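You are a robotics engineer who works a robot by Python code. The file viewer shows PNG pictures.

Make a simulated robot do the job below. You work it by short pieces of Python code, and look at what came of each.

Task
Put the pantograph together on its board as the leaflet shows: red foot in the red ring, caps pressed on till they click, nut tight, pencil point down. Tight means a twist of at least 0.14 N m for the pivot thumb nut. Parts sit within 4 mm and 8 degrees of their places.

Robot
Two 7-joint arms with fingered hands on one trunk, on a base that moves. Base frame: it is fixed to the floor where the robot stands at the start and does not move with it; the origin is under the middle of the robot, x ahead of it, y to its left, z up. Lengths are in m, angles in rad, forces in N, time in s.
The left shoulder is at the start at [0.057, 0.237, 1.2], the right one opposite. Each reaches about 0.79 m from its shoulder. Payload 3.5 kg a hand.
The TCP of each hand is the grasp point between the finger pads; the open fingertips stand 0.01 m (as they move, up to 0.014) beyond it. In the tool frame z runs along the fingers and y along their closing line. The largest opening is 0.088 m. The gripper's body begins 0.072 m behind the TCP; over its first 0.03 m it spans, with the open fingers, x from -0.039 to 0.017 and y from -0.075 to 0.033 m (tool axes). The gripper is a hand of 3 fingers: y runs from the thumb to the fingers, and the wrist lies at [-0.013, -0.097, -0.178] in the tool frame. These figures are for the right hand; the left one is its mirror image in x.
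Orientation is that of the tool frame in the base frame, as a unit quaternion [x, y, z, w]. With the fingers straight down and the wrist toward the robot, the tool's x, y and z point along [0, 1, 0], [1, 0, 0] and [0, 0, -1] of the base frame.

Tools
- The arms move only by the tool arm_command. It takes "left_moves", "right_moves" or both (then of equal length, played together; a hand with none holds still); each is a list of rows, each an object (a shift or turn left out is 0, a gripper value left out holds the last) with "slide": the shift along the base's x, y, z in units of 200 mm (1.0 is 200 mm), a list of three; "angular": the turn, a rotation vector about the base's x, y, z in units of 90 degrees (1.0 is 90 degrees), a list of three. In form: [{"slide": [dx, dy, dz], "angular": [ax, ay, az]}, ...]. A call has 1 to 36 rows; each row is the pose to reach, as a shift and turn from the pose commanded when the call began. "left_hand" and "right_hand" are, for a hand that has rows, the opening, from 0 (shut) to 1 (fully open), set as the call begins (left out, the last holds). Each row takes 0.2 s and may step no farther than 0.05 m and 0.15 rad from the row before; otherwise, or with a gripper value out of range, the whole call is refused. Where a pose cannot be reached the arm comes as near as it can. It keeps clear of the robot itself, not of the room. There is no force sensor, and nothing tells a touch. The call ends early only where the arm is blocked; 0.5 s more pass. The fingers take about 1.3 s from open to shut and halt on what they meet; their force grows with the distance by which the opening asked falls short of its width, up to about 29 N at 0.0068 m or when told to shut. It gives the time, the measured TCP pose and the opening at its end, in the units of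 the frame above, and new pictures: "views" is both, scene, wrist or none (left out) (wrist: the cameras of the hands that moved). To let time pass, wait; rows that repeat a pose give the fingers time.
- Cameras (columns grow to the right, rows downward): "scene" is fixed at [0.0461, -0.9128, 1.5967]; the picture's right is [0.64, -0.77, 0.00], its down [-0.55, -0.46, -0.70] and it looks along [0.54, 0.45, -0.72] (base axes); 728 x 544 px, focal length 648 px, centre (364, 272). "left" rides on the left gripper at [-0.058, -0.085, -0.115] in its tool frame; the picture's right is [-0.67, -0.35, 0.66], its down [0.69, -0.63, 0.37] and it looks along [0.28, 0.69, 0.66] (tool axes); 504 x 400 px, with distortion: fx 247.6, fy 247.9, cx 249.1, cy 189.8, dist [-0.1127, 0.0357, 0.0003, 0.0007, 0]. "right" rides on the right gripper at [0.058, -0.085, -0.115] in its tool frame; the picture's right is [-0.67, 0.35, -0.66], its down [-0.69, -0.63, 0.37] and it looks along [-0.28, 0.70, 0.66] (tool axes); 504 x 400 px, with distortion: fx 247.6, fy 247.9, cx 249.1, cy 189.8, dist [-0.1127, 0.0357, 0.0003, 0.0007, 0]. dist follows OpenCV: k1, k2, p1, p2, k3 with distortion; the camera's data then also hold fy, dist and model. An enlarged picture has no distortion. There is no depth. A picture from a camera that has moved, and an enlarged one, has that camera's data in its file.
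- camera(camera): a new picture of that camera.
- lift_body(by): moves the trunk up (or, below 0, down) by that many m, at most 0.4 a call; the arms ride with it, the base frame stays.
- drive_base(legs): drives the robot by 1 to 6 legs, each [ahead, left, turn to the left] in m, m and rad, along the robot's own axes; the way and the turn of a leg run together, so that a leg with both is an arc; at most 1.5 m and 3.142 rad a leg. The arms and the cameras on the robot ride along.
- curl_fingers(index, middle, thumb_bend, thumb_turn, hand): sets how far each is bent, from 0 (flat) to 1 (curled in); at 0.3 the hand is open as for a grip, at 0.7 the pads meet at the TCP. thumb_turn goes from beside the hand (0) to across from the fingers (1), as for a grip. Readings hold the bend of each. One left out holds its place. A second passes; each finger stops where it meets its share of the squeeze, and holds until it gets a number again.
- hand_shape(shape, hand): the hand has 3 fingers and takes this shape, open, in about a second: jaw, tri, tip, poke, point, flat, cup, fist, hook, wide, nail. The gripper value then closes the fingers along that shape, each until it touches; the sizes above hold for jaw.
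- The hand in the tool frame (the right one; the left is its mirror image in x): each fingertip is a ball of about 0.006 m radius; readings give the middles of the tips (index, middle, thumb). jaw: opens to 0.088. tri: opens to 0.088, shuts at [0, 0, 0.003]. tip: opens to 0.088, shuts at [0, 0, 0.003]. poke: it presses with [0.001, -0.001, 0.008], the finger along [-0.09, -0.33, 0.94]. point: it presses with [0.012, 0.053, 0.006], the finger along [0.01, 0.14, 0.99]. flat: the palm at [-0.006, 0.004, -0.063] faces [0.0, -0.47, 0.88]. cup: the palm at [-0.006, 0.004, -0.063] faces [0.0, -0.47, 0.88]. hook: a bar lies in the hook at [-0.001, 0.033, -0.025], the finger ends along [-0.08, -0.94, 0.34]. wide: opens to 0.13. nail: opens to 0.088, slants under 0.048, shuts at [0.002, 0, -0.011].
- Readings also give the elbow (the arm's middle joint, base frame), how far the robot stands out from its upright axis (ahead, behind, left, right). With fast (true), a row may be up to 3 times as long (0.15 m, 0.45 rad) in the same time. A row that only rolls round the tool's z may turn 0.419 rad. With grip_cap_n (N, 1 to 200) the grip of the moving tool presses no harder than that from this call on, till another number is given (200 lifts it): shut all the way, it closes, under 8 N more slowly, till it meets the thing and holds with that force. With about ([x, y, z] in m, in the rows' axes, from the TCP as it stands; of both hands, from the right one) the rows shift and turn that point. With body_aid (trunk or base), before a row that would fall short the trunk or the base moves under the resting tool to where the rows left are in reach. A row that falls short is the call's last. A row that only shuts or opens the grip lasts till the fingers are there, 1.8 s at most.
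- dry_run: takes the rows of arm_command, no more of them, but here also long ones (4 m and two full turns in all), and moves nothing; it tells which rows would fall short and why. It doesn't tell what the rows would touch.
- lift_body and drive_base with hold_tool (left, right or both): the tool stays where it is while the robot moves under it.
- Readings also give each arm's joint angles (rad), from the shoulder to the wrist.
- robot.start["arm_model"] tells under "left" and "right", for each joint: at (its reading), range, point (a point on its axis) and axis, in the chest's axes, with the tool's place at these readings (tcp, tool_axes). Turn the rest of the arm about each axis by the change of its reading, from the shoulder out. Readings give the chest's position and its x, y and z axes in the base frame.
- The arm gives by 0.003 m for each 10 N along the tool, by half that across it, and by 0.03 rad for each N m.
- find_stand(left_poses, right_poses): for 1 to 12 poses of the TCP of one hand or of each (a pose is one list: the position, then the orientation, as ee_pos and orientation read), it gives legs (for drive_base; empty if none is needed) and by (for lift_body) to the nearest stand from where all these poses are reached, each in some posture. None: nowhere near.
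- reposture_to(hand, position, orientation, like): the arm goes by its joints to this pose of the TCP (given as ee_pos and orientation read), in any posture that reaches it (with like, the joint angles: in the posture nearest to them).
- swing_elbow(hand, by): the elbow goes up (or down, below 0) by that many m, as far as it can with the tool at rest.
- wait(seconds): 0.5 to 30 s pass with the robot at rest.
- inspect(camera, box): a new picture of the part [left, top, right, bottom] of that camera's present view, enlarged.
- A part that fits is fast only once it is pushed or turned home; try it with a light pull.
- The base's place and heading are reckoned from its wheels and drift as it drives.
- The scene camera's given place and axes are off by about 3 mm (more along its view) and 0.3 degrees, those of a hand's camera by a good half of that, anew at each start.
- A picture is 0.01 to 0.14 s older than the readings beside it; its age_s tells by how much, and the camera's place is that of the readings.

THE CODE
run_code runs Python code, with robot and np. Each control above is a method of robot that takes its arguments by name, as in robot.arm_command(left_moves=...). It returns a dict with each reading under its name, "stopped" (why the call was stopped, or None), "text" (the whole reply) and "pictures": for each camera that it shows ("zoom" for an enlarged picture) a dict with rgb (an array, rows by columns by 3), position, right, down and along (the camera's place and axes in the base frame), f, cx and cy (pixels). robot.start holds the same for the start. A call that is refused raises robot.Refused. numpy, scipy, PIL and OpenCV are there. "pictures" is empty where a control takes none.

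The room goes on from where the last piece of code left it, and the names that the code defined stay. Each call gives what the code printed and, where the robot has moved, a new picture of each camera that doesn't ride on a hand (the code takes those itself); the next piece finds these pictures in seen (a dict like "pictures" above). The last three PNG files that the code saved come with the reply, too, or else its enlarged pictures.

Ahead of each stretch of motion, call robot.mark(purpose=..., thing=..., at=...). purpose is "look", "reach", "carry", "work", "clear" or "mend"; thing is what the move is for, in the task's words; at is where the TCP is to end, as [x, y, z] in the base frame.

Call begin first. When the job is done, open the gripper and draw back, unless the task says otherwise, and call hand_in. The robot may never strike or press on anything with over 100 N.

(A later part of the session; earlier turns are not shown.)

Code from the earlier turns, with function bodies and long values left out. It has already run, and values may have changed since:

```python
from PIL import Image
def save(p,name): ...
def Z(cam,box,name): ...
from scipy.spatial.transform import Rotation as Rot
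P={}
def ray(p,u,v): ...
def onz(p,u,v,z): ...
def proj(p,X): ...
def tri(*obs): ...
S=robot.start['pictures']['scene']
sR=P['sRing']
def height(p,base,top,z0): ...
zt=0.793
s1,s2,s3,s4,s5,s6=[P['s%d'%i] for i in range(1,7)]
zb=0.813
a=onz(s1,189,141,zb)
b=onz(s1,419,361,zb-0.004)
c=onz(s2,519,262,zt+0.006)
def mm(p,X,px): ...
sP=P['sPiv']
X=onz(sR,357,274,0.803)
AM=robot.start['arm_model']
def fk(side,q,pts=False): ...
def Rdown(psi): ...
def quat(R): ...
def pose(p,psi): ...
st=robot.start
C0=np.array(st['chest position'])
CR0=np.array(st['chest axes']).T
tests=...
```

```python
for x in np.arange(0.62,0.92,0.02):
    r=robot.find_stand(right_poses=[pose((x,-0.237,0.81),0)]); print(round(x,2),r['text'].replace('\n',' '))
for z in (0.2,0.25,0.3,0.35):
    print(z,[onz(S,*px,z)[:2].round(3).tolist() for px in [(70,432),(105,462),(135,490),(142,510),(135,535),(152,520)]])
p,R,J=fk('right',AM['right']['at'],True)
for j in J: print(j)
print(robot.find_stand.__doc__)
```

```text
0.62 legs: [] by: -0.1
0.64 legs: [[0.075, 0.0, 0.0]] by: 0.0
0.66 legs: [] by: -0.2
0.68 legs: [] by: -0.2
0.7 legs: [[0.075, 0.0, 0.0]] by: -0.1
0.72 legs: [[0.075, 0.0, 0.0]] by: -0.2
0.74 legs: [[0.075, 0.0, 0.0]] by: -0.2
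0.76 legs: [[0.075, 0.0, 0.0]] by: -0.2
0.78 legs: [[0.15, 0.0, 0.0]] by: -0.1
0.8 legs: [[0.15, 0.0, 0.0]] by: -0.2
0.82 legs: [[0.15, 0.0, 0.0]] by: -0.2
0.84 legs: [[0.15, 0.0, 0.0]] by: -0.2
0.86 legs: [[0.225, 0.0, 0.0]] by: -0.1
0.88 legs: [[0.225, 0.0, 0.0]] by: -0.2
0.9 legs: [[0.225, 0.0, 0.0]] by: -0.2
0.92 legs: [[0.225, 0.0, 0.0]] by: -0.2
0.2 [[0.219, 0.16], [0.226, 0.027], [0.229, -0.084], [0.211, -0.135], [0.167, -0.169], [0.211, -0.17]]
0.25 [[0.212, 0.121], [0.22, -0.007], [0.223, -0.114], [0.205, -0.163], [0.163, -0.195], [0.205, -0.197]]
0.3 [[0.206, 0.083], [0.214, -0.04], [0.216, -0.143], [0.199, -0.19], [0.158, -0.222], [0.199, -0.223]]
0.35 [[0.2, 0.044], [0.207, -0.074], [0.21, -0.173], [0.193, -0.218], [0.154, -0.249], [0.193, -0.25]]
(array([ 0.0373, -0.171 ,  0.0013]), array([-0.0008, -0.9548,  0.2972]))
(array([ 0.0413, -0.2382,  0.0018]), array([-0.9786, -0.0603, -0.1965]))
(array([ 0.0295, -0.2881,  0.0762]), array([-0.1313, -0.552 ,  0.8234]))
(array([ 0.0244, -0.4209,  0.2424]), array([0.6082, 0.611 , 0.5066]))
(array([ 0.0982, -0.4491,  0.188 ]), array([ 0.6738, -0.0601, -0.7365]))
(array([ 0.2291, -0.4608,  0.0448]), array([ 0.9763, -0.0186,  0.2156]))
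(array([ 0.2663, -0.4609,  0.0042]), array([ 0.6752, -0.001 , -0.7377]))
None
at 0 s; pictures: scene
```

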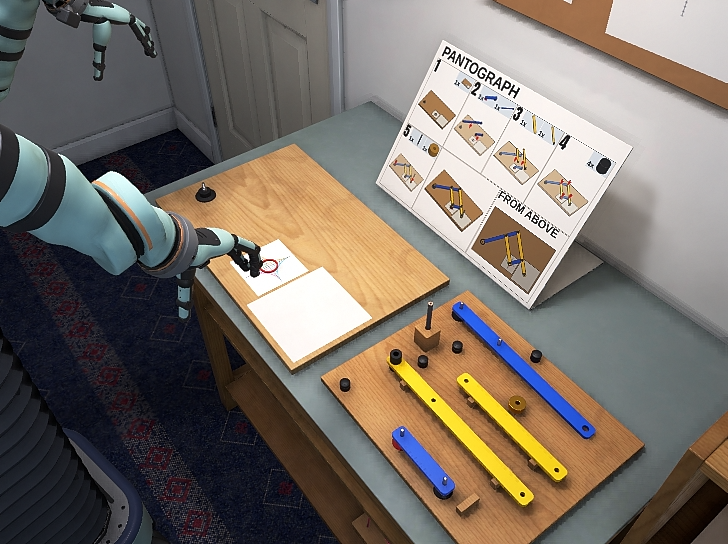

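```python
def ik(side,p,R,q0,it=60,w=0.0):
    rg=np.array(AM[side]['range']); q=np.array(q0,float)
    for _ in range(it):
        pp,RR,J=fk(side,q,True)
        e=np.r_[p-pp,0.2*Rot.from_matrix(R@RR.T).as_rotvec()]
        if np.linalg.norm(e)<2e-4: break
        Jm=np.array([np.r_[np.cross(a,pp-o),0.2*a] for o,a in J]).T
        mid=rg.mean(1);h=(rg[:,1]-rg[:,0])/2; s=(q-mid)/h
        W=np.diag(np.clip(1-s**6,0.03,1))
        dq=W@Jm.T@np.linalg.solve(Jm@W@Jm.T+1e-4*np.eye(6),e)
        dq*=min(1,0.3/np.abs(dq).max())
        q=np.clip(q+dq,rg[:,0]+0.03,rg[:,1]-0.03)
    return q,np.linalg.norm(e)
def chest(bx,by,th,dz):
    Rb=Rot.from_euler('z',th,degrees=True).as_matrix()
    fx=np.interp(-dz,[0,.1,.2],[0,.03,.075]);pit=np.interp(-dz,[0,.1,.2],[.094,.17,.27])
    return np.array([bx,by,0])+Rb@np.array([fx,0,1.1936+dz]),Rb@Rot.from_euler('y',pit).as_matrix()
seq=[((0.418,-0.703,0.813),-13.6),((0.570,-0.317,0.819),32.2),((0.635,-0.735,0.807),166.2),((0.665,-0.145,0.819),32.2),
((0.538,-0.762,0.813),-13.8),((0.622,-0.237,0.825),120.2),((0.495,-0.685,0.813),-13.8),((0.615,-0.342,0.825),120.2),((0.743,-0.267,0.84),30),((0.578,-0.754,0.805),0),((0.6045,-0.047,0.83),100),((0.6045,-0.047,0.83),-10)]
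def evalstand(b,seq,q0,verbose=False,n=8):
    C,CR=chest(*b); q=np.array(q0); out=[]; prev=None
    for p,psi in seq:
        p=np.array(p); worst=0
        for t in (np.linspace(0,1,n+1)[1:] if prev is not None else [1]):
            pp=p if prev is None else prev[0]+(p-prev[0])*t; ps=psi if prev is None else prev[1]+(psi-prev[1])*t
            q,e=ik('right',CR.T@(pp-C),CR.T@Rdown(ps),q,it=30); worst=max(worst,e)
        prev=(p,psi); out.append((round(worst,3),round(q[3],2)))
        if verbose: print(p,psi,q.round(2),round(worst,4),'elbow',(C+CR@fk('right',q,True)[2][3][0]).round(2))
    return out
q0=st['right_joint angles']
import time;t0=time.time()
for b in [(0.15,-0.24,-13.7,-0.1),(0.15,-0.24,0,-0.1),(0.13,-0.25,10,-0.15),(0.14,-0.22,0,-0.15)]:
    print(b);evalstand(b,seq,q0,True)
print(time.time()-t0)
```

```text
(0.15, -0.24, -13.7, -0.1)
[ 0.418 -0.703  0.813] -13.6 [ 0.37  1.98 -0.88  2.37  0.57 -0.62  1.7 ] 0.0 elbow [ 0.13 -0.77  1.19]
[ 0.57  -0.317  0.819] 32.2 [ 1.1   0.61 -1.08  2.07  1.13 -1.52  1.22] 0.0001 elbow [ 0.4  -0.65  0.96]
[ 0.635 -0.735  0.807] 166.2 [ 1.49  0.51 -1.36  0.06  2.64 -2.59 -2.26] 0.023 elbow [ 0.46 -0.6   1.05]
[ 0.665 -0.145  0.819] 32.2 [ 1.6   0.1  -1.39  1.28  1.22 -1.13  1.2 ] 0.0062 elbow [ 0.48 -0.47  1.04]
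[ 0.538 -0.762  0.813] -13.8 [ 1.15  1.68 -1.45  1.91  1.12 -0.61  1.12] 0.0002 elbow [ 0.2  -0.79  1.14]
[ 0.622 -0.237  0.825] 120.2 [ 1.57  0.24 -1.34  1.04  2.51 -1.48 -0.95] 0.0002 elbow [ 0.48 -0.51  1.05]
[ 0.495 -0.685  0.813] -13.8 [ 1.24  1.73 -1.6   2.25  0.82 -0.81  1.6 ] 0.0001 elbow [ 0.19 -0.79  1.15]
[ 0.615 -0.342  0.825] 120.2 [ 1.57  0.55 -1.46  1.27  2.63 -1.44 -1.08] 0.0002 elbow [ 0.46 -0.6   1.07]
[ 0.743 -0.267  0.84 ] 30 [ 2.15  0.17 -2.33  1.2   2.28 -0.24  0.49] 0.0002 elbow [ 0.47 -0.45  1.19]
[ 0.578 -0.754  0.805] 0 [ 2.01  1.35 -2.54  1.7   2.83  0.02 -0.76] 0.0788 elbow [ 0.3  -0.75  1.21]
[ 0.6045 -0.047   0.83  ] 100 [ 1.89 -0.26 -1.74  0.61  2.83 -1.02 -0.83] 0.0424 elbow [ 0.45 -0.35  1.08]
[ 0.6045 -0.047   0.83  ] -10 [ 1.99 -0.37 -1.63  0.86  1.62 -1.53  2.21] 0.0317 elbow [ 0.43 -0.31  1.1 ]
(0.15, -0.24, 0, -0.1)
[ 0.418 -0.703  0.813] -13.6 [ 1.12  2.29 -1.97  2.44  0.05 -0.47  2.  ] 0.0001 elbow [ 0.16 -0.74  1.23]
[ 0.57  -0.317  0.819] 32.2 [ 2.22  0.68 -2.44  2.28  0.42 -0.79  2.53] 0.0674 elbow [ 0.5  -0.51  1.25]
[ 0.635 -0.735  0.807] 166.2 [ 1.57  1.   -2.27  0.64 -1.4   2.15 -0.81] 0.0001 elbow [ 0.49 -0.65  1.1 ]
[ 0.665 -0.145  0.819] 32.2 [ 2.4   0.01 -2.54  1.57  0.55 -0.21  2.71] 0.0004 elbow [ 0.47 -0.31  1.23]
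[ 0.538 -0.762  0.813] -13.8 [ 2.03  2.09 -2.53  2.    0.96 -0.47  1.13] 0.0002 elbow [ 0.21 -0.77  1.16]
[ 0.622 -0.237  0.825] 120.2 [ 1.68  0.66 -1.66  1.44  2.65 -1.08 -1.06] 0.0002 elbow [ 0.54 -0.54  1.11]
[ 0.495 -0.685  0.813] -13.8 [-0.31  2.3  -0.49  2.32  2.83  0.57 -0.79] 0.162 elbow [ 0.3  -0.71  1.26]
[ 0.615 -0.342  0.825] 120.2 [-1.12  2.54  1.18  1.56  2.83 -1.05 -1.4 ] 0.1839 elbow [ 0.41 -0.66  1.21]
[ 0.743 -0.267  0.84 ] 30 [-1.12  2.54  1.14  1.66  1.24 -0.57  1.37] 0.2609 elbow [ 0.41 -0.66  1.21]
[ 0.578 -0.754  0.805] 0 [-0.77  2.11  0.11  1.77  1.2  -0.03  0.85] 0.1915 elbow [ 0.29 -0.75  1.2 ]
[ 0.6045 -0.047   0.83  ] 100 [-1.12  2.54  1.3   1.76  2.09 -0.4  -0.25] 0.401 elbow [ 0.41 -0.66  1.21]
[ 0.6045 -0.047   0.83  ] -10 [-1.12  2.54  1.4   2.09  1.75 -1.86  2.97] 0.4834 elbow [ 0.41 -0.66  1.22]
(0.13, -0.25, 10, -0.15)
[ 0.418 -0.703  0.813] -13.6 [ 0.82  2.54 -1.9   2.48 -0.78 -0.33  2.83] 0.0313 elbow [ 0.23 -0.69  1.24]
[ 0.57  -0.317  0.819] 32.2 [-1.01  2.54  1.03  2.38  0.98 -0.94  1.89] 0.1831 elbow [ 0.48 -0.61  1.16]
[ 0.635 -0.735  0.807] 166.2 [-1.12  2.54  0.23  0.82 -0.92  2.03 -0.89] 0.0549 elbow [ 0.48 -0.64  1.13]
[ 0.665 -0.145  0.819] 32.2 [-1.12  2.54  1.33  1.9   1.25 -1.02  1.78] 0.2339 elbow [ 0.49 -0.61  1.15]
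[ 0.538 -0.762  0.813] -13.8 [-1.12  1.27  0.93  2.07  1.38 -0.79  0.8 ] 0.1401 elbow [ 0.17 -0.76  1.08]
[ 0.622 -0.237  0.825] 120.2 [-1.12  2.54  1.26  1.61  2.83 -0.99 -1.14] 0.1374 elbow [ 0.49 -0.61  1.15]
[ 0.495 -0.685  0.813] -13.8 [ 0.21  2.54 -1.2   2.46  2.35  0.52 -0.29] 0.0369 elbow [ 0.32 -0.65  1.27]
[ 0.615 -0.342  0.825] 120.2 [ 1.24  1.22 -1.02  1.85  2.47 -1.44 -0.74] 0.0001 elbow [ 0.51 -0.65  1.02]
[ 0.743 -0.267  0.84 ] 30 [ 1.55  1.05 -1.32  1.81  1.38 -1.17  1.25] 0.0001 elbow [ 0.55 -0.59  1.05]
[ 0.578 -0.754  0.805] 0 [ 1.19  2.26 -1.77  1.98  1.99 -0.19 -0.02] 0.0001 elbow [ 0.27 -0.74  1.17]
[ 0.6045 -0.047   0.83  ] 100 [ 1.59  0.46 -1.21  1.45  1.92 -1.13 -0.02] 0.0001 elbow [ 0.58 -0.42  1.01]
[ 0.6045 -0.047   0.83  ] -10 [ 1.98  0.19 -1.6   1.47  1.78 -1.88  2.7 ] 0.0001 elbow [ 0.55 -0.31  1.09]
(0.14, -0.22, 0, -0.15)
[ 0.418 -0.703  0.813] -13.6 [ 1.11  2.52 -1.82  2.45  0.44 -0.24  1.54] 0.0 elbow [ 0.14 -0.68  1.21]
[ 0.57  -0.317  0.819] 32.2 [ 2.44  0.85 -2.48  2.41  0.5  -0.7   2.39] 0.1131 elbow [ 0.48 -0.53  1.24]
[ 0.635 -0.735  0.807] 166.2 [ 1.78  1.12 -2.41  0.76 -1.4   2.18 -0.86] 0.0002 elbow [ 0.49 -0.64  1.09]
[ 0.665 -0.145  0.819] 32.2 [ 2.58  0.13 -2.52  1.73  0.53 -0.18  2.7 ] 0.0002 elbow [ 0.46 -0.31  1.23]
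[ 0.538 -0.762  0.813] -13.8 [ 2.41  2.45 -2.45  2.    1.43 -0.93  0.65] 0.0002 elbow [ 0.16 -0.74  1.04]
[ 0.622 -0.237  0.825] 120.2 [ 1.93  0.78 -1.82  1.59  2.83 -1.03 -1.13] 0.0001 elbow [ 0.54 -0.53  1.12]
[ 0.495 -0.685  0.813] -13.8 [ 2.21  2.54 -2.36  2.36  1.21 -0.97  0.96] 0.0002 elbow [ 0.12 -0.72  1.05]
[ 0.615 -0.342  0.825] 120.2 [ 1.88  1.07 -1.85  1.72  2.83 -1.13 -1.24] 0.0002 elbow [ 0.5  -0.61  1.12]
[ 0.743 -0.267  0.84 ] 30 [ 2.47  0.46 -2.54  1.68  2.83  0.03 -0.03] 0.0597 elbow [ 0.5  -0.41  1.24]
[ 0.578 -0.754  0.805] 0 [ 0.07  2.16 -0.64  1.84  2.83 -0.14 -0.72] 0.3072 elbow [ 0.28 -0.72  1.18]
[ 0.6045 -0.047   0.83  ] 100 [-1.12  2.54  1.44  1.75  2.16 -0.61 -0.21] 0.3479 elbow [ 0.43 -0.64  1.16]
[ 0.6045 -0.047   0.83  ] -10 [-1.02  2.54  1.46  2.09  1.82 -1.87  2.97] 0.438 elbow [ 0.43 -0.63  1.17]
7.12122106552124
at 0 s; pictures: none, as the robot has not moved
```

```python
def camfrom(p0,tcp0,R0):
    return dict(t=R0.T@(p0['position']-tcp0),R=R0.T@np.array([p0['right'],p0['down'],p0['along']]).T,K={k:p0[k] for k in ('f','cx','cy','fy','dist')})
CAM={}
for s in ('left','right'):
    p0=robot.camera(camera=s)['pictures'][s]
    CAM[s]=camfrom(p0,np.array(st[s+'_ee_pos']),Rot.from_quat(st[s+'_orientation']).as_matrix())
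def vcam(s,tcp,R):
    c=CAM[s];M=R@c['R'];return dict(position=np.array(tcp)+R@c['t'],right=M[:,0],down=M[:,1],along=M[:,2],**c['K'])
pts=dict(O=(0.6045,-0.047,.82),A=(0.6967,-0.1934,.82),B=(0.7428,-0.2666,.82),T=(0.5473,-0.2808,.82),C=(0.5934,-0.354,.82),P=(0.519,-0.398,.82))
for tcp,psi in [((0.55,0.15,1.03),-60),((0.55,0.15,1.03),-75),((0.58,0.14,1.03),-70)]:
    c=vcam('left',tcp,Rdown(psi)); print(tcp,psi,c['position'],{k:proj(c,v).round().tolist() for k,v in pts.items()})
print('door',onz(S,220,165,0),onz(S,180,125,0),onz(S,70,165,0))
def mkrows(p0,R0,way,step=0.04,astep=0.12,ease=True):
    """way: list of (pos,R); smooth path through them, rows relative to p0,R0"""
    ps=[np.array(p0,float)]+[np.array(w[0],float) for w in way]; Rs=[R0]+[w[1] for w in way]
    rows=[];poses=[]
    for i in range(len(way)):
        rv=Rot.from_matrix(Rs[i+1]@Rs[i].T).as_rotvec()
        sp=way[i][2] if len(way[i])>2 else step
        n=max(1,int(np.ceil(max(np.linalg.norm(ps[i+1]-ps[i])/sp,np.linalg.norm(rv)/astep)-1e-6)))
        for k in range(1,n+1):
            poses.append((ps[i]+(ps[i+1]-ps[i])*k/n,Rot.from_rotvec(rv*k/n).as_matrix()@Rs[i]))
    return torows(p0,R0,poses)
def torows(p0,R0,poses):
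    return [dict(slide=((p-np.array(p0))/0.2).tolist(),angular=(Rot.from_matrix(R@R0.T).as_rotvec()/(np.pi/2)).tolist()) for p,R in poses]
rowsL=mkrows(st['left_ee_pos'],Rdown(0),[((0.43,0.37,1.18),Rdown(-70))],step=0.045,astep=0.14)
print(len(rowsL),robot.dry_run(left_moves=rowsL)['text'])
```

```text
(0.55, 0.15, 1.03) -60 [0.4585 0.1937 1.146 ] {'O': [315.0, 158.0], 'A': [270.0, 117.0], 'B': [255.0, 104.0], 'T': [328.0, 54.0], 'C': [305.0, 47.0], 'P': [332.0, 16.0]}
(0.55, 0.15, 1.03) -75 [0.4729 0.2159 1.146 ] {'O': [291.0, 178.0], 'A': [241.0, 150.0], 'B': [224.0, 141.0], 'T': [283.0, 86.0], 'C': [262.0, 83.0], 'P': [280.0, 55.0]}
(0.58, 0.14, 1.03) -70 [0.4974 0.1989 1.146 ] {'O': [315.0, 167.0], 'A': [261.0, 135.0], 'B': [242.0, 124.0], 'T': [310.0, 69.0], 'C': [286.0, 65.0], 'P': [308.0, 35.0]}
door [1.333  0.9297 0.    ] [1.4163 1.2885 0.    ] [0.9392 1.4017 0.    ]
10 every row is in reach
left fingertips at the last pose, as now bent (base frame): [[0.441, 0.323, 1.18], [0.454, 0.327, 1.179], [0.412, 0.418, 1.181]]
at 0 s; pictures: scene
```

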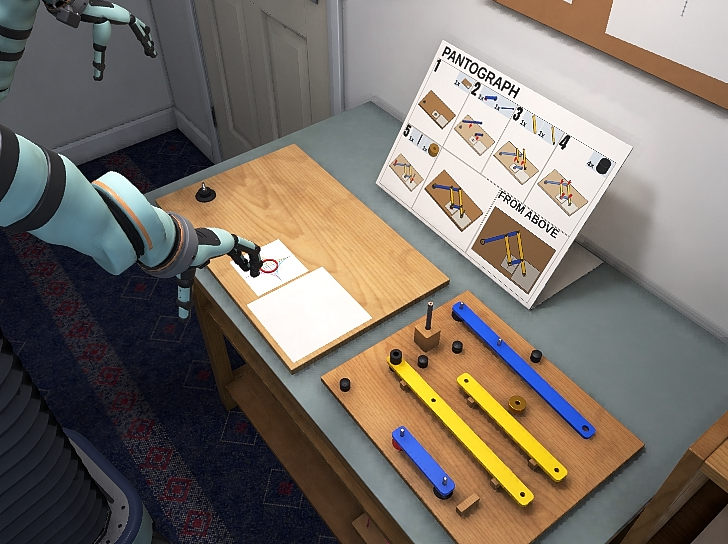

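```python
def show(r,keys=('right',)):
    print('t',r['time'],'stopped',r['stopped'])
    for s in keys:
        R=Rot.from_quat(r[s+'_orientation']).as_matrix()
        print(s,np.array(r[s+'_ee_pos']),'psi %.2f'%np.degrees(np.arctan2(R[1,1],R[0,1])),'zaxis',R[:,2],'w',r[s+'_grip_width'],'q',np.array(r[s+'_joint angles']).round(2),'elbow',r[s+'_elbow'])
robot.mark(purpose='clear',thing='left hand out of the way of the board',at=[0.42,0.37,1.18])
rowsL=mkrows(st['left_ee_pos'],Rdown(0),[((0.42,0.37,1.18),Rdown(-60))],step=0.045,astep=0.14)
r=robot.arm_command(left_moves=rowsL); show(r,('left','right'))
robot.mark(purpose='reach',thing='short blue bar',at=[0.463,-0.672,1.035])
r=robot.drive_base(legs=[[0.13,-0.22,0]]); print(r['text'])
```

```text
t 3.4 stopped None
left [0.4203 0.3694 1.1797] psi -59.98 zaxis [ 0.0049 -0.0028 -1.    ] w 0.0877 q [ 0.71  1.44  0.02  1.71  2.63 -2.    0.14] elbow [0.1543, 0.5237, 1.1934]
right [ 0.332  -0.4506  1.0369] psi 0.00 zaxis [-0.0014  0.0014 -1.    ] w 0.0877 q [ 0.2   2.56 -0.82  2.29  0.65  0.07  1.55] elbow [0.051, -0.4208, 1.4293]
time: 5.9
left_ee_pos: [0.5516, 0.1494, 1.1814]
left_orientation: [0.966, 0.258, 0.001, -0.001]
left_grip_width: 0.0877
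left_shape: jaw
left_bend: [0.3, 0.3, 0.3, 0.97]
left_fingertips: [[-0.0051, 0.0495, 0.0028], [0.0089, 0.0505, 0.0027], [-0.0002, -0.0499, 0.0008]]
left_joint angles: [0.714, 1.447, 0.023, 1.71, 2.634, -2.0, 0.145]
left_elbow: [0.283, 0.306, 1.1986]
right_ee_pos: [0.4617, -0.6684, 1.0356]
right_orientation: [0.707, 0.707, 0.0, -0.001]
right_grip_width: 0.0877
right_shape: jaw
right_bend: [0.3, 0.3, 0.3, 0.97]
right_fingertips: [[0.0048, 0.0491, 0.0019], [-0.0085, 0.0502, 0.003], [-0.0002, -0.0493, 0.0018]]
right_joint angles: [0.199, 2.555, -0.817, 2.29, 0.646, 0.07, 1.548]
right_elbow: [0.1783, -0.6401, 1.4307]
trunk travel left (down, up): [-0.27, 0.185]
robot x, y, heading: [0.1275, -0.2181, -0.0]
stands out: [0.467, 0.264, 0.589, 0.516]
chest position: [0.1299, -0.2174, 1.1934]
chest axes: [[0.9956, -0.0019, -0.0936], [0.002, 1.0, 0.0004], [0.0936, -0.0005, 0.9956]]
at 6 s; pictures: scene
```

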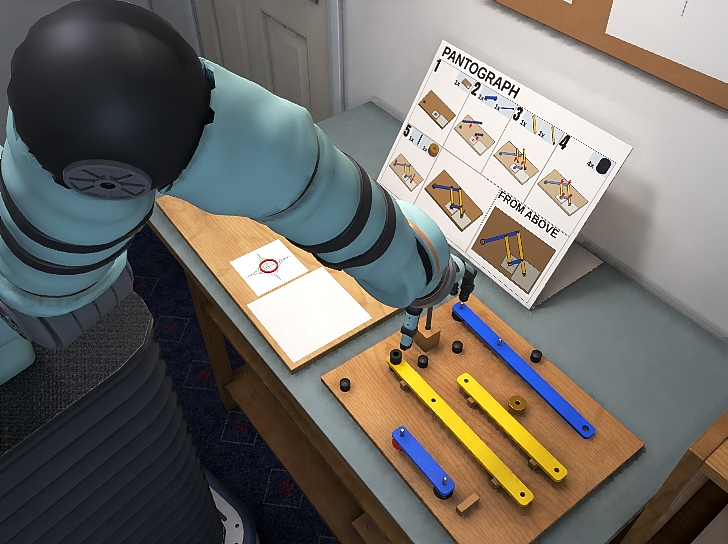

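```python
last=r
P['r1']=robot.camera(camera='right')['pictures']['right']; save(P['r1'],'a.png')
P['l1']=robot.camera(camera='left')['pictures']['left']; save(P['l1'],'b.png')
P['sRing2']=Z('scene',[210,222,330,312],'c.png')
```

```text
at 6 s; pictures: a.png, b.png, c.png
```

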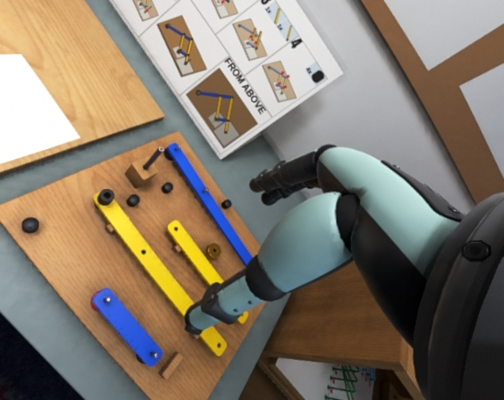

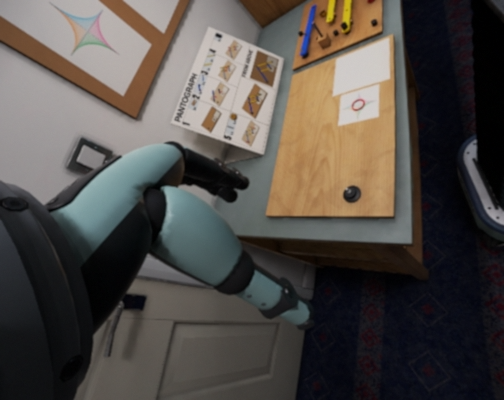

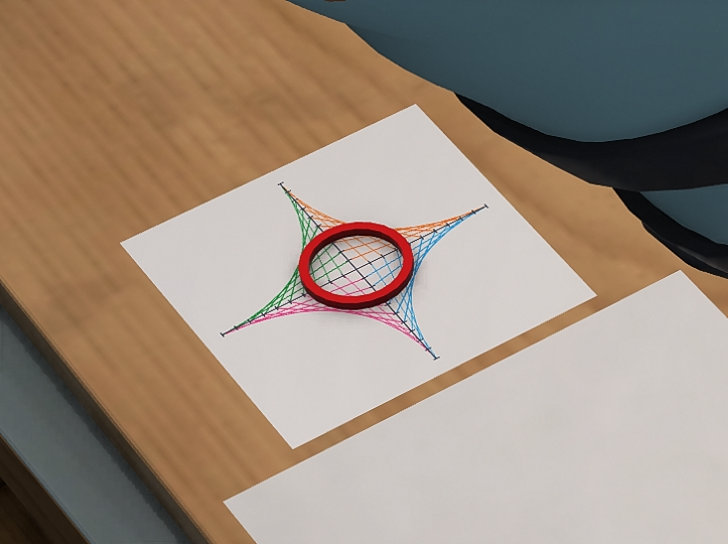

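```python
from PIL import ImageDraw
SZ={'scene':(728,544),'left':(504,400),'right':(504,400)}
def basecam(cam):
    if cam=='scene': return S
    return vcam(cam,last[cam+'_ee_pos'],Rot.from_quat(last[cam+'_orientation']).as_matrix())
def ZA(cam,X,k=6):
    u,v=proj(basecam(cam),X); W,H=SZ[cam]; w,h=W/k,H/k
    l=int(round(np.clip(u-w/2,0,W-w)));t=int(round(np.clip(v-h/2,0,H-h)))
    return robot.inspect(camera=cam,box=[l,t,int(min(W,l+round(w))),int(min(H,t+round(h)))])['pictures']['zoom']
def sheet(ps,name,cols=2,marks=None,ticks=True):
    ims=[]
    for i,p in enumerate(ps):
        im=Image.fromarray(p['rgb']).copy(); d=ImageDraw.Draw(im)
        if marks:
            for X in marks:
                if (np.array(X)-p['position'])@p['along']>0.01:
                    u,v=proj(p,X); d.line([u-4,v,u+4,v],fill=(0,255,0)); d.line([u,v-4,u,v+4],fill=(0,255,0))
        ims.append(im)
    w=max(i.width for i in ims);h=max(i.height for i in ims); n=len(ims)
    out=Image.new('RGB',(w*min(cols,n),h*((n+cols-1)//cols)))
    for i,im in enumerate(ims): out.paste(im,((i%cols)*w,(i//cols)*h))
    out.save(name); print(name,'tile',w,h)
P['r1a']=ZA('right',(0.418,-0.703,0.815),4); save(P['r1a'],'a.png')
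P['r1b']=ZA('right',(0.53,-0.62,0.815),4); save(P['r1b'],'b.png')
P['r1c']=ZA('right',(0.64,-0.62,0.815),4); save(P['r1c'],'c.png')
```

```text
at 6 s; pictures: a.png, b.png, c.png
```

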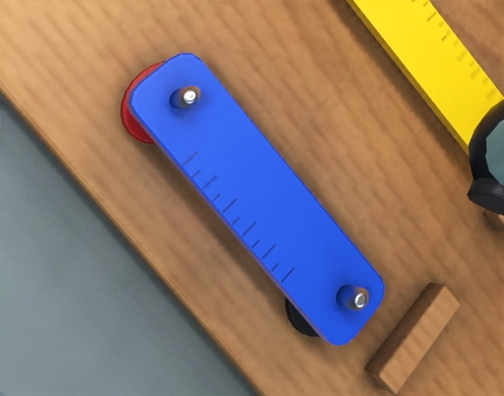

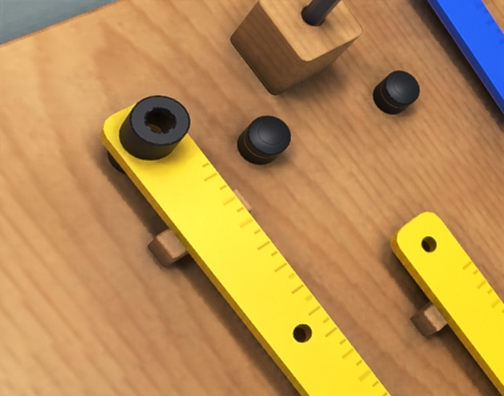

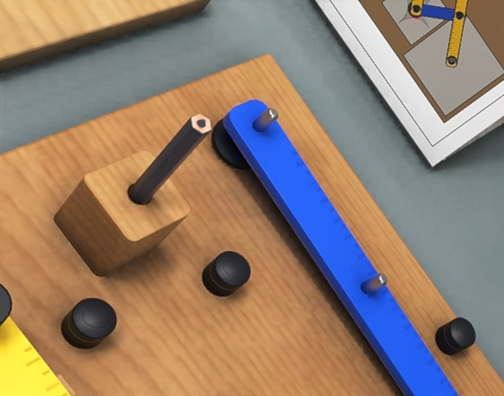

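```python
OBS=[]
def ob(pic,**kw):
    for k,v in kw.items(): OBS.append((pic,k,v[0],v[1]))
ob('s5',sbT=(190.5,63.5),sbC=(419,322.5))
ob('r1a',sbT=(191,95.5),sbC=(360.5,298))
ob('s4',lyP=(400,114),lyC=(627,394.5))
ob('r1b',lyP=(161,120),lyC=(302,333),sy1=(429,244))
ob('s6',sy1=(221,276.5))
ob('s1',lbB=(198,106.5),lbA=(428,328),pen=(7,111.5),trayFar=(231,31))
ob('r1c',lbB=(272,113),lbA=(382,279),pen=(201,123.5),trayFar=(269,53))
for k in ['sbT','sbC','lyP','lyC','sy1','lbB','lbA','pen','trayFar']:
    print(k,tri(*[(P[a],u,v) for a,n,u,v in OBS if n==k]))
robot.mark(purpose='reach',thing='short blue bar',at=[0.462,-0.668,0.905])
r=robot.lift_body(by=-0.13); last=r; print(r['text'])
```

```text
sbT (array([ 0.4264, -0.6625,  0.8313]), [0.0002, 0.0002])
sbC (array([ 0.4064, -0.7457,  0.8307]), [0.0002, 0.0002])
lyP (array([ 0.518 , -0.5799,  0.8349]), [0.0001, 0.0001])
lyC (array([ 0.498 , -0.6629,  0.818 ]), [0.0001, 0.0001])
sy1 (array([ 0.5553, -0.68  ,  0.8179]), [0.0001, 0.0001])
lbB (array([ 0.6665, -0.5972,  0.8308]), [0.0005, 0.0005])
lbA (array([ 0.6448, -0.6807,  0.8269]), [0.0004, 0.0004])
pen (array([ 0.5885, -0.5868,  0.8891]), [0.0004, 0.0004])
trayFar (array([ 0.7244, -0.5741,  0.7959]), [0.0001, 0.0001])
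time: 8.0
left_ee_pos: [0.5498, 0.1512, 1.0531]
left_orientation: [0.966, 0.259, 0.003, -0.001]
left_grip_width: 0.0877
left_shape: jaw
left_bend: [0.3, 0.3, 0.3, 0.97]
left_fingertips: [[-0.0051, 0.0495, 0.0028], [0.0089, 0.0505, 0.0027], [-0.0002, -0.0499, 0.0008]]
left_joint angles: [0.295, 1.679, 0.524, 1.822, 2.758, -1.834, 0.038]
left_elbow: [0.2719, 0.3167, 1.0904]
right_ee_pos: [0.4672, -0.6669, 0.8862]
right_orientation: [0.706, 0.708, -0.017, -0.022]
right_grip_width: 0.0877
right_shape: jaw
right_bend: [0.3, 0.3, 0.3, 0.97]
right_fingertips: [[0.0048, 0.0491, 0.0019], [-0.0085, 0.0502, 0.003], [-0.0002, -0.0493, 0.0018]]
right_joint angles: [0.768, 2.567, -1.189, 2.381, -1.005, 0.188, 2.985]
right_elbow: [0.1736, -0.6512, 1.2698]
trunk travel left (down, up): [-0.14, 0.315]
robot x, y, heading: [0.1274, -0.2179, -0.0]
stands out: [0.466, 0.264, 0.597, 0.524]
chest position: [0.1792, -0.2154, 1.0557]
chest axes: [[0.9658, -0.0019, -0.2593], [0.0019, 1.0, -0.0002], [0.2593, -0.0003, 0.9658]]
at 8 s; pictures: scene
```

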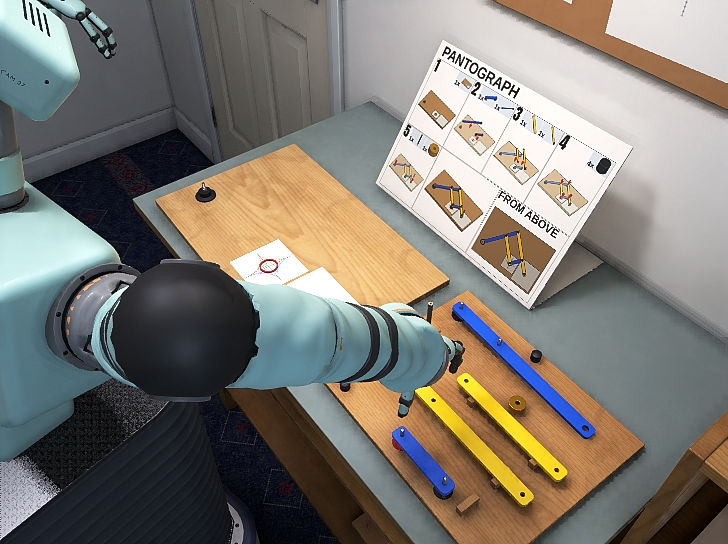

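```python
def Rof(r,s='right'): return Rot.from_quat(r[s+'_orientation']).as_matrix()
def pof(r,s='right'): return np.array(r[s+'_ee_pos'])
P['r2']=robot.camera(camera='right')['pictures']['right']; save(P['r2'],'a.png')
P['l2']=robot.camera(camera='left')['pictures']['left']; save(P['l2'],'b.png')
rows=mkrows(pof(last),Rof(last),[((0.4164,-0.704,0.86),Rdown(-13.6)),((0.4164,-0.704,0.817),Rdown(-13.6))],step=0.02)
print(robot.dry_run(right_moves=rows)['text'])
def chestof(r): return np.array(r['chest position']),np.array(r['chest axes']).T
def family(p,R,side='right',n=60,seed=0):
    C,CR=chestof(last); rg=np.array(AM[side]['range']); rs=np.random.RandomState(seed); out=[]
    for i in range(n):
        q,e=ik(side,CR.T@(np.array(p)-C),CR.T@R,rs.uniform(rg[:,0],rg[:,1]),it=50)
        if e<1e-3:
            el=C+CR@fk(side,q,True)[2][3][0]; m=np.min(np.minimum(q-rg[:,0],rg[:,1]-q))
            out.append((el[2],q,el,m))
    out.sort(key=lambda a:a[0]); return out
for e,q,el,m in family((0.4164,-0.704,0.817),Rdown(-13.6)): print(q.round(2),el.round(2),round(m,2))
```

```text
right hand would fall short: row 1, 2, 3, 4, 5 (row 1: joint 2, 7 at its end (1 is at the shoulder); short by 0.008 m and 0.035 rad; another posture of the arm reaches the last pose; with body_aid the robot looks for a place from which the rows are in reach)
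right fingertips at the last pose, as now bent (base frame): [[0.465, -0.712, 0.815], [0.463, -0.726, 0.814], [0.368, -0.694, 0.816]]
[ 0.24  0.26  1.21  2.41  1.96 -2.83  0.89] [ 0.23 -0.55  0.76] 0.03
[ 0.24  0.26  1.21  2.41  1.96 -2.83  0.89] [ 0.23 -0.55  0.76] 0.04
[ 0.24  0.26  1.21  2.41  1.96 -2.83  0.89] [ 0.23 -0.55  0.76] 0.04
[0.22 0.26 1.2  2.41 2.62 2.79 1.55] [ 0.22 -0.56  0.76] 0.07
[ 0.21  0.27  1.2   2.41  1.92 -2.77  0.86] [ 0.22 -0.56  0.76] 0.09
[0.21 0.27 1.19 2.41 2.67 2.75 1.6 ] [ 0.22 -0.56  0.76] 0.11
[ 0.2   0.27  1.19  2.41  1.91 -2.75  0.84] [ 0.22 -0.56  0.76] 0.11
[0.14 0.3  1.16 2.41 2.83 2.61 1.78] [ 0.2  -0.57  0.77] 0.03
[0.14 0.3  1.16 2.41 2.83 2.61 1.78] [ 0.2  -0.57  0.77] 0.03
[-0.09  0.43  1.03  2.4   1.68 -2.2   0.69] [ 0.13 -0.6   0.8 ] 0.12
[-0.36  0.61  0.93  2.39  1.57 -1.78  0.67] [ 0.07 -0.64  0.86] 0.13
[-0.38  0.63  0.92  2.39 -2.66  1.75  2.73] [ 0.07 -0.65  0.86] 0.13
[-0.52  0.73  0.89  2.38  1.51 -1.55  0.68] [ 0.05 -0.66  0.9 ] 0.13
[ 1.52  0.34  2.03  2.4   0.57 -2.83 -0.78] [ 0.52 -0.49  0.97] 0.03
[ 1.52  0.34  2.03  2.4   0.57 -2.83 -0.78] [ 0.52 -0.49  0.97] 0.03
[ 1.52  0.34  2.03  2.4   1.18  2.83 -0.17] [ 0.52 -0.49  0.97] 0.03
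[ 1.52  0.34  2.03  2.4   1.18  2.83 -0.17] [ 0.52 -0.49  0.97] 0.03
[ 1.52  0.34  2.03  2.4   1.18  2.83 -0.17] [ 0.52 -0.49  0.97] 0.04
[ 1.52  0.34  2.03  2.4   0.55 -2.82 -0.8 ] [ 0.52 -0.49  0.97] 0.05
[ 1.55  0.36  2.05  2.4   0.46 -2.74 -0.9 ] [ 0.53 -0.5   0.98] 0.11
[ 1.56  0.36  2.05  2.4   0.43 -2.71 -0.93] [ 0.53 -0.5   0.98] 0.11
[-0.81  0.96  0.87  2.37  1.4  -1.15  0.72] [ 0.03 -0.69  1.  ] 0.15
[-0.88  1.01  0.87  2.36 -2.35  1.07 -2.97] [ 0.03 -0.7   1.02] 0.03
[-0.88  1.01  0.87  2.36 -2.35  1.07 -2.97] [ 0.03 -0.7   1.02] 0.03
[-0.88  1.01  0.87  2.36 -2.35  1.07 -2.97] [ 0.03 -0.7   1.02] 0.03
[-0.88  1.01  0.87  2.36 -2.35  1.07 -2.97] [ 0.03 -0.7   1.02] 0.03
[-0.88  1.01  0.87  2.36 -2.35  1.06 -2.97] [ 0.03 -0.7   1.02] 0.03
[ 1.78  0.5   2.16  2.39 -0.04 -2.3  -1.45] [ 0.53 -0.51  1.05] 0.12
[ 1.85  0.55  2.19  2.39 -0.16 -2.17 -1.6 ] [ 0.53 -0.52  1.08] 0.12
[-1.1   1.15  0.92  2.35 -2.32  0.82 -2.74] [ 0.05 -0.71  1.08] 0.05
[1.9  0.59 2.2  2.39 1.49 2.09 0.04] [ 0.53 -0.53  1.1 ] 0.12
[ 1.47  2.54 -2.    2.4  -2.4   0.38 -2.31] [ 0.1  -0.69  1.18] 0.03
[ 1.47  2.54 -2.    2.4   0.93 -0.38  1.03] [ 0.1  -0.69  1.18] 0.03
[ 1.47  2.54 -2.    2.4  -2.41  0.38 -2.31] [ 0.1  -0.69  1.18] 0.03
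[ 1.37  2.51 -1.95  2.41  0.8  -0.33  1.16] [ 0.11 -0.69  1.19] 0.05
[ 1.16  2.48 -1.82  2.41 -2.83  0.26 -1.71] [ 0.13 -0.69  1.21] 0.03
[2.42 0.98 2.27 2.37 1.68 1.34 0.03] [ 0.44 -0.6   1.24] 0.15
[ 0.88  2.46 -1.63  2.41 -0.19 -0.25  2.27] [ 0.17 -0.68  1.24] 0.1
[ 0.73  2.46 -1.53  2.41  2.55  0.28 -0.7 ] [ 0.18 -0.68  1.25] 0.1
[ 0.67  2.46 -1.49  2.41 -0.53 -0.3   2.69] [ 0.19 -0.67  1.25] 0.1
[ 0.6   2.46 -1.45  2.41 -0.61 -0.32  2.81] [ 0.2  -0.67  1.26] 0.1
[ 0.56  2.46 -1.42  2.41  2.31  0.34 -0.43] [ 0.21 -0.67  1.26] 0.1
[ 0.18  2.52 -1.18  2.41 -0.86 -0.54 -2.97] [ 0.26 -0.65  1.27] 0.03
[ 0.17  2.52 -1.17  2.41 -0.87 -0.55 -2.96] [ 0.26 -0.65  1.27] 0.04
[ 0.11  2.54 -1.14  2.4   1.97  0.58 -0.07] [ 0.27 -0.65  1.27] 0.03
[ 0.11  2.54 -1.14  2.4   1.97  0.58 -0.07] [ 0.27 -0.65  1.27] 0.03
[ 2.94  1.27  2.13  2.34 -0.83 -0.81 -2.82] [ 0.33 -0.65  1.28] 0.03
[ 2.94  1.27  2.13  2.34  1.88  0.81 -0.1 ] [ 0.33 -0.65  1.28] 0.03
[ 2.94  1.27  2.13  2.34  1.88  0.81 -0.1 ] [ 0.33 -0.65  1.28] 0.03
at 8 s; pictures: scene, a.png, b.png
```

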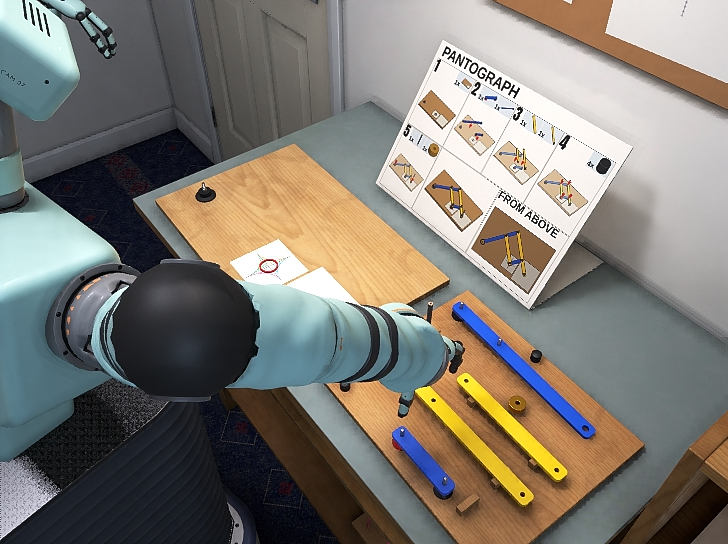

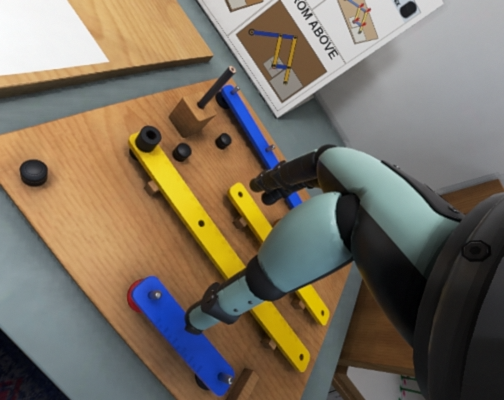

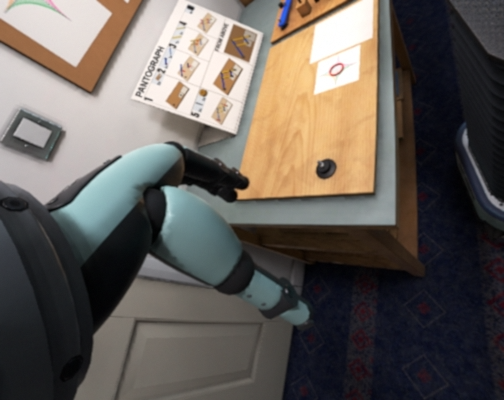

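```python
def ikn(side,p,R,q0,it=25,gain=0.5):
    rg=np.array(AM[side]['range']); q=np.array(q0,float); mid=rg.mean(1);h=(rg[:,1]-rg[:,0])/2
    for i in range(it):
        pp,RR,J=fk(side,q,True)
        e=np.r_[p-pp,0.2*Rot.from_matrix(R@RR.T).as_rotvec()]
        Jm=np.array([np.r_[np.cross(a,pp-o),0.2*a] for o,a in J]).T
        s=(q-mid)/h
        Ji=Jm.T@np.linalg.inv(Jm@Jm.T+2e-5*np.eye(6))
        nv=np.linalg.svd(Jm)[2][-1]
        g=-(s**5)/h
        dq=Ji@e+(nv*np.clip(gain*(nv@g),-0.04,0.04) if i<it-8 else 0)
        dq*=min(1,0.3/max(1e-9,np.abs(dq).max()))
        q=np.clip(q+dq,rg[:,0]+0.01,rg[:,1]-0.01)
    return q,np.linalg.norm(e)
def follow(seq,q0,n=10):
    C,CR=chestof(last); q=np.array(q0); prev=None; rg=np.array(AM['right']['range'])
    for p,psi in seq:
        p=np.array(p); worst=0; mm_=9; jump=0
        for t in (np.linspace(0,1,n+1)[1:] if prev is not None else [1]):
            pp=p if prev is None else prev[0]+(p-prev[0])*t+np.array([0,0,0.1*min(1,4*t,4*(1-t))]); ps=psi if prev is None else prev[1]+(psi-prev[1])*t
            qo=q; q,e=ikn('right',CR.T@(pp-C),CR.T@Rdown(ps),q,it=16); worst=max(worst,e); mm_=min(mm_,np.min(np.minimum(q-rg[:,0],rg[:,1]-q))); jump=max(jump,np.abs(q-qo).max())
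        prev=(p,psi)
        print(p,psi,q.round(2),'err',round(worst,3),'marg',round(mm_,2),'jump',round(jump,2),'elbow',(C+CR@fk('right',q,True)[2][3][0]).round(2))
    return q
seq=[((0.418,-0.703,0.813),-13.6),((0.570,-0.317,0.819),32.2),((0.635,-0.735,0.807),166.2),((0.665,-0.145,0.819),32.2),
((0.538,-0.762,0.813),-13.8),((0.622,-0.237,0.825),120.2),((0.495,-0.685,0.813),-13.8),((0.615,-0.342,0.825),120.2),((0.446,-0.543,0.81),60),((0.743,-0.267,0.84),60),((0.578,-0.754,0.805),60),((0.6045,-0.047,0.83),120),((0.6045,-0.047,0.83),0)]
for q0 in ([-0.52,0.73,0.89,2.38,1.51,-1.55,0.68],[1.37,2.51,-1.95,2.41,0.8,-0.33,1.16]):
    follow(seq,q0); print()
for t in [seq[1],seq[2],seq[3],seq[5]]:
    print(t); f=family(t[0],Rdown(t[1]),n=30)
    for e,q,el,m in f:
        if m>0.08: print(q.round(2),el.round(2),round(m,2))
```

```text
[ 0.418 -0.703  0.813] -13.6 [-0.48  0.71  0.88  2.38  1.5  -1.58  0.67] err 0.0 marg 0.13 jump 0.04 elbow [ 0.05 -0.66  0.89]
[ 0.57  -0.317  0.819] 32.2 [-1.05  2.56  1.11  2.24  0.99 -0.81  1.68] err 0.039 marg 0.01 jump 0.26 elbow [ 0.42 -0.63  1.16]
[ 0.635 -0.735  0.807] 166.2 [-1.14  2.56  1.29  0.52  2.85 -2.49 -2.2 ] err 0.212 marg 0.01 jump 1.07 elbow [ 0.43 -0.63  1.15]
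[ 0.665 -0.145  0.819] 32.2 [-1.14  2.56  1.4   1.87  1.22 -1.02  1.68] err 0.285 marg 0.01 jump 0.85 elbow [ 0.43 -0.63  1.15]
[ 0.538 -0.762  0.813] -13.8 [-0.3   1.18  0.59  1.93  1.46 -1.27  0.68] err 0.19 marg 0.01 jump 0.27 elbow [ 0.16 -0.74  0.96]
[ 0.622 -0.237  0.825] 120.2 [ 1.3   0.61 -0.82  1.51  2.28 -1.8  -0.5 ] err 0.0 marg 0.39 jump 0.46 elbow [ 0.51 -0.54  0.95]
[ 0.495 -0.685  0.813] -13.8 [ 1.06  2.24 -1.52  2.34  0.72 -0.47  1.59] err 0.0 marg 0.12 jump 0.68 elbow [ 0.2  -0.72  1.19]
[ 0.615 -0.342  0.825] 120.2 [ 1.3   0.97 -0.96  1.65  2.47 -1.67 -0.73] err 0.0 marg 0.15 jump 0.83 elbow [ 0.48 -0.63  0.99]
[ 0.446 -0.543  0.81 ] 60 [ 1.08  2.16 -1.47  2.42  2.46 -0.43 -1.09] err 0.0 marg 0.09 jump 0.38 elbow [ 0.21 -0.72  1.18]
[ 0.743 -0.267  0.84 ] 60 [ 1.41  0.76 -0.96  1.45  1.75 -1.22  0.19] err 0.0 marg 0.07 jump 0.39 elbow [ 0.51 -0.57  0.99]
[ 0.578 -0.754  0.805] 60 [ 0.29  1.27  0.21  1.26  2.41 -1.84 -0.73] err 0.0 marg 0.36 jump 0.21 elbow [ 0.27 -0.74  0.96]
[ 0.6045 -0.047   0.83  ] 120 [ 1.53  0.1  -0.88  1.05  2.07 -1.67 -0.48] err 0.0 marg 0.35 jump 0.37 elbow [ 0.52 -0.37  0.97]
[ 0.6045 -0.047   0.83  ] 0 [ 1.91  0.13 -1.48  1.47  1.54 -1.81  2.39] err 0.0 marg 0.53 jump 0.31 elbow [ 0.52 -0.34  1.07]

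[ 0.418 -0.703  0.813] -13.6 [ 1.31  2.48 -1.92  2.41  0.65 -0.31  1.33] err 0.0 marg 0.08 jump 0.17 elbow [ 0.12 -0.69  1.2 ]
[ 0.57  -0.317  0.819] 32.2 [ 1.01  1.   -0.82  2.36  1.27 -1.64  1.36] err 0.091 marg 0.01 jump 0.37 elbow [ 0.43 -0.65  0.94]
[ 0.635 -0.735  0.807] 166.2 [ 1.44  1.1  -1.37  0.55  2.85 -2.73 -1.99] err 0.115 marg 0.01 jump 0.51 elbow [ 0.47 -0.64  1.03]
[ 0.665 -0.145  0.819] 32.2 [ 1.59  0.55 -1.27  1.71  1.25 -1.38  1.43] err 0.114 marg 0.01 jump 0.48 elbow [ 0.53 -0.49  1.01]
[ 0.538 -0.762  0.813] -13.8 [ 0.94  2.14 -1.39  1.98  1.28 -0.28  0.92] err 0.0 marg 0.14 jump 0.23 elbow [ 0.23 -0.73  1.18]
[ 0.622 -0.237  0.825] 120.2 [ 1.4   0.69 -0.99  1.51  2.34 -1.63 -0.6 ] err 0.0 marg 0.33 jump 0.56 elbow [ 0.51 -0.55  0.98]
[ 0.495 -0.685  0.813] -13.8 [ 1.07  2.24 -1.53  2.34  0.72 -0.47  1.58] err 0.0 marg 0.11 jump 0.64 elbow [ 0.2  -0.72  1.19]
[ 0.615 -0.342  0.825] 120.2 [ 1.3   0.97 -0.96  1.65  2.47 -1.67 -0.73] err 0.0 marg 0.15 jump 0.83 elbow [ 0.48 -0.63  0.99]
[ 0.446 -0.543  0.81 ] 60 [ 1.08  2.16 -1.47  2.42  2.46 -0.43 -1.09] err 0.0 marg 0.09 jump 0.39 elbow [ 0.21 -0.72  1.18]
[ 0.743 -0.267  0.84 ] 60 [ 1.41  0.76 -0.96  1.45  1.75 -1.22  0.19] err 0.0 marg 0.07 jump 0.39 elbow [ 0.51 -0.57  0.99]
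[ 0.578 -0.754  0.805] 60 [ 0.29  1.27  0.21  1.26  2.41 -1.84 -0.73] err 0.0 marg 0.36 jump 0.21 elbow [ 0.27 -0.74  0.96]
[ 0.6045 -0.047   0.83  ] 120 [ 1.53  0.1  -0.88  1.05  2.07 -1.67 -0.48] err 0.0 marg 0.35 jump 0.37 elbow [ 0.52 -0.37  0.97]
[ 0.6045 -0.047   0.83  ] 0 [ 1.91  0.13 -1.48  1.47  1.54 -1.81  2.39] err 0.0 marg 0.53 jump 0.31 elbow [ 0.52 -0.34  1.07]

((0.57, -0.317, 0.819), 32.2)
[ 0.54 -0.29  0.02  2.34  1.09 -2.67  0.66] [ 0.31 -0.35  0.78] 0.11
[ 0.7   0.57 -0.41  2.35  1.34 -2.13  1.19] [ 0.39 -0.58  0.82] 0.17
[ 0.81  0.77 -0.56  2.35  1.32 -1.91  1.26] [ 0.41 -0.62  0.87] 0.16
[ 0.87  0.86 -0.65  2.36  1.31 -1.81  1.3 ] [ 0.42 -0.64  0.9 ] 0.16
[ 0.95  0.94 -0.74  2.36  1.29 -1.71  1.33] [ 0.42 -0.65  0.92] 0.15
[ 1.05  1.03 -0.87  2.37  1.26 -1.59  1.38] [ 0.43 -0.66  0.95] 0.15
[ 1.18  1.1  -1.01  2.37  1.23 -1.48  1.42] [ 0.44 -0.66  0.99] 0.14
((0.635, -0.735, 0.807), 166.2)
[ 1.63  0.6   2.02  0.55 -0.94 -2.56 -2.74] [ 0.52 -0.56  1.03] 0.26
[ 1.43  1.1  -1.32  0.55 -2.6   2.76 -1.22] [ 0.47 -0.65  1.03] 0.11
[ 1.45  1.11 -1.41  0.55 -2.48  2.7  -1.18] [ 0.47 -0.64  1.04] 0.16
[ 1.46  1.11 -1.45  0.55 -2.43  2.67 -1.16] [ 0.47 -0.64  1.04] 0.19
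[ 1.5   1.11 -1.59  0.55 -2.26  2.59 -1.1 ] [ 0.47 -0.64  1.04] 0.27
[ 1.7   1.05 -2.33  0.54 -1.5   2.32 -1.01] [ 0.48 -0.62  1.07] 0.24
((0.665, -0.145, 0.819), 32.2)
[ 0.9  -0.29 -0.21  1.67  2.38  2.04  2.43] [ 0.39 -0.33  0.83] 0.11
[ 0.97 -0.09 -0.38  1.68  0.82 -2.03  0.88] [ 0.42 -0.37  0.83] 0.32
[ 0.98 -0.06 -0.41  1.68  0.84 -2.03  0.9 ] [ 0.43 -0.38  0.83] 0.34
[ 1.18  0.26 -0.73  1.69  1.09 -1.84  1.19] [ 0.49 -0.45  0.88] 0.67
[ 1.52  0.52 -1.19  1.7   1.24 -1.45  1.4 ] [ 0.53 -0.49  0.99] 0.81
[ 1.61  0.55 -1.3   1.71  1.25 -1.36  1.44] [ 0.54 -0.49  1.02] 0.81
((0.622, -0.237, 0.825), 120.2)
[ 1.33  0.63 -0.86  1.51  2.3  -1.75 -0.52] [ 0.51 -0.54  0.96] 0.57
[ 1.41  0.69 -1.    1.51  2.35 -1.61 -0.61] [ 0.51 -0.55  0.98] 0.52
[ 1.59  0.77 -1.29  1.52  2.47 -1.38 -0.78] [ 0.52 -0.55  1.03] 0.39
[ 1.66  0.79 -1.4   1.52 -1.34  1.3   1.57] [ 0.52 -0.55  1.05] 0.99
[ 2.13  0.7  -2.12  1.51 -0.48  0.97  1.19] [ 0.52 -0.49  1.16] 0.45
at 8 s; pictures: none, as the robot has not moved
```

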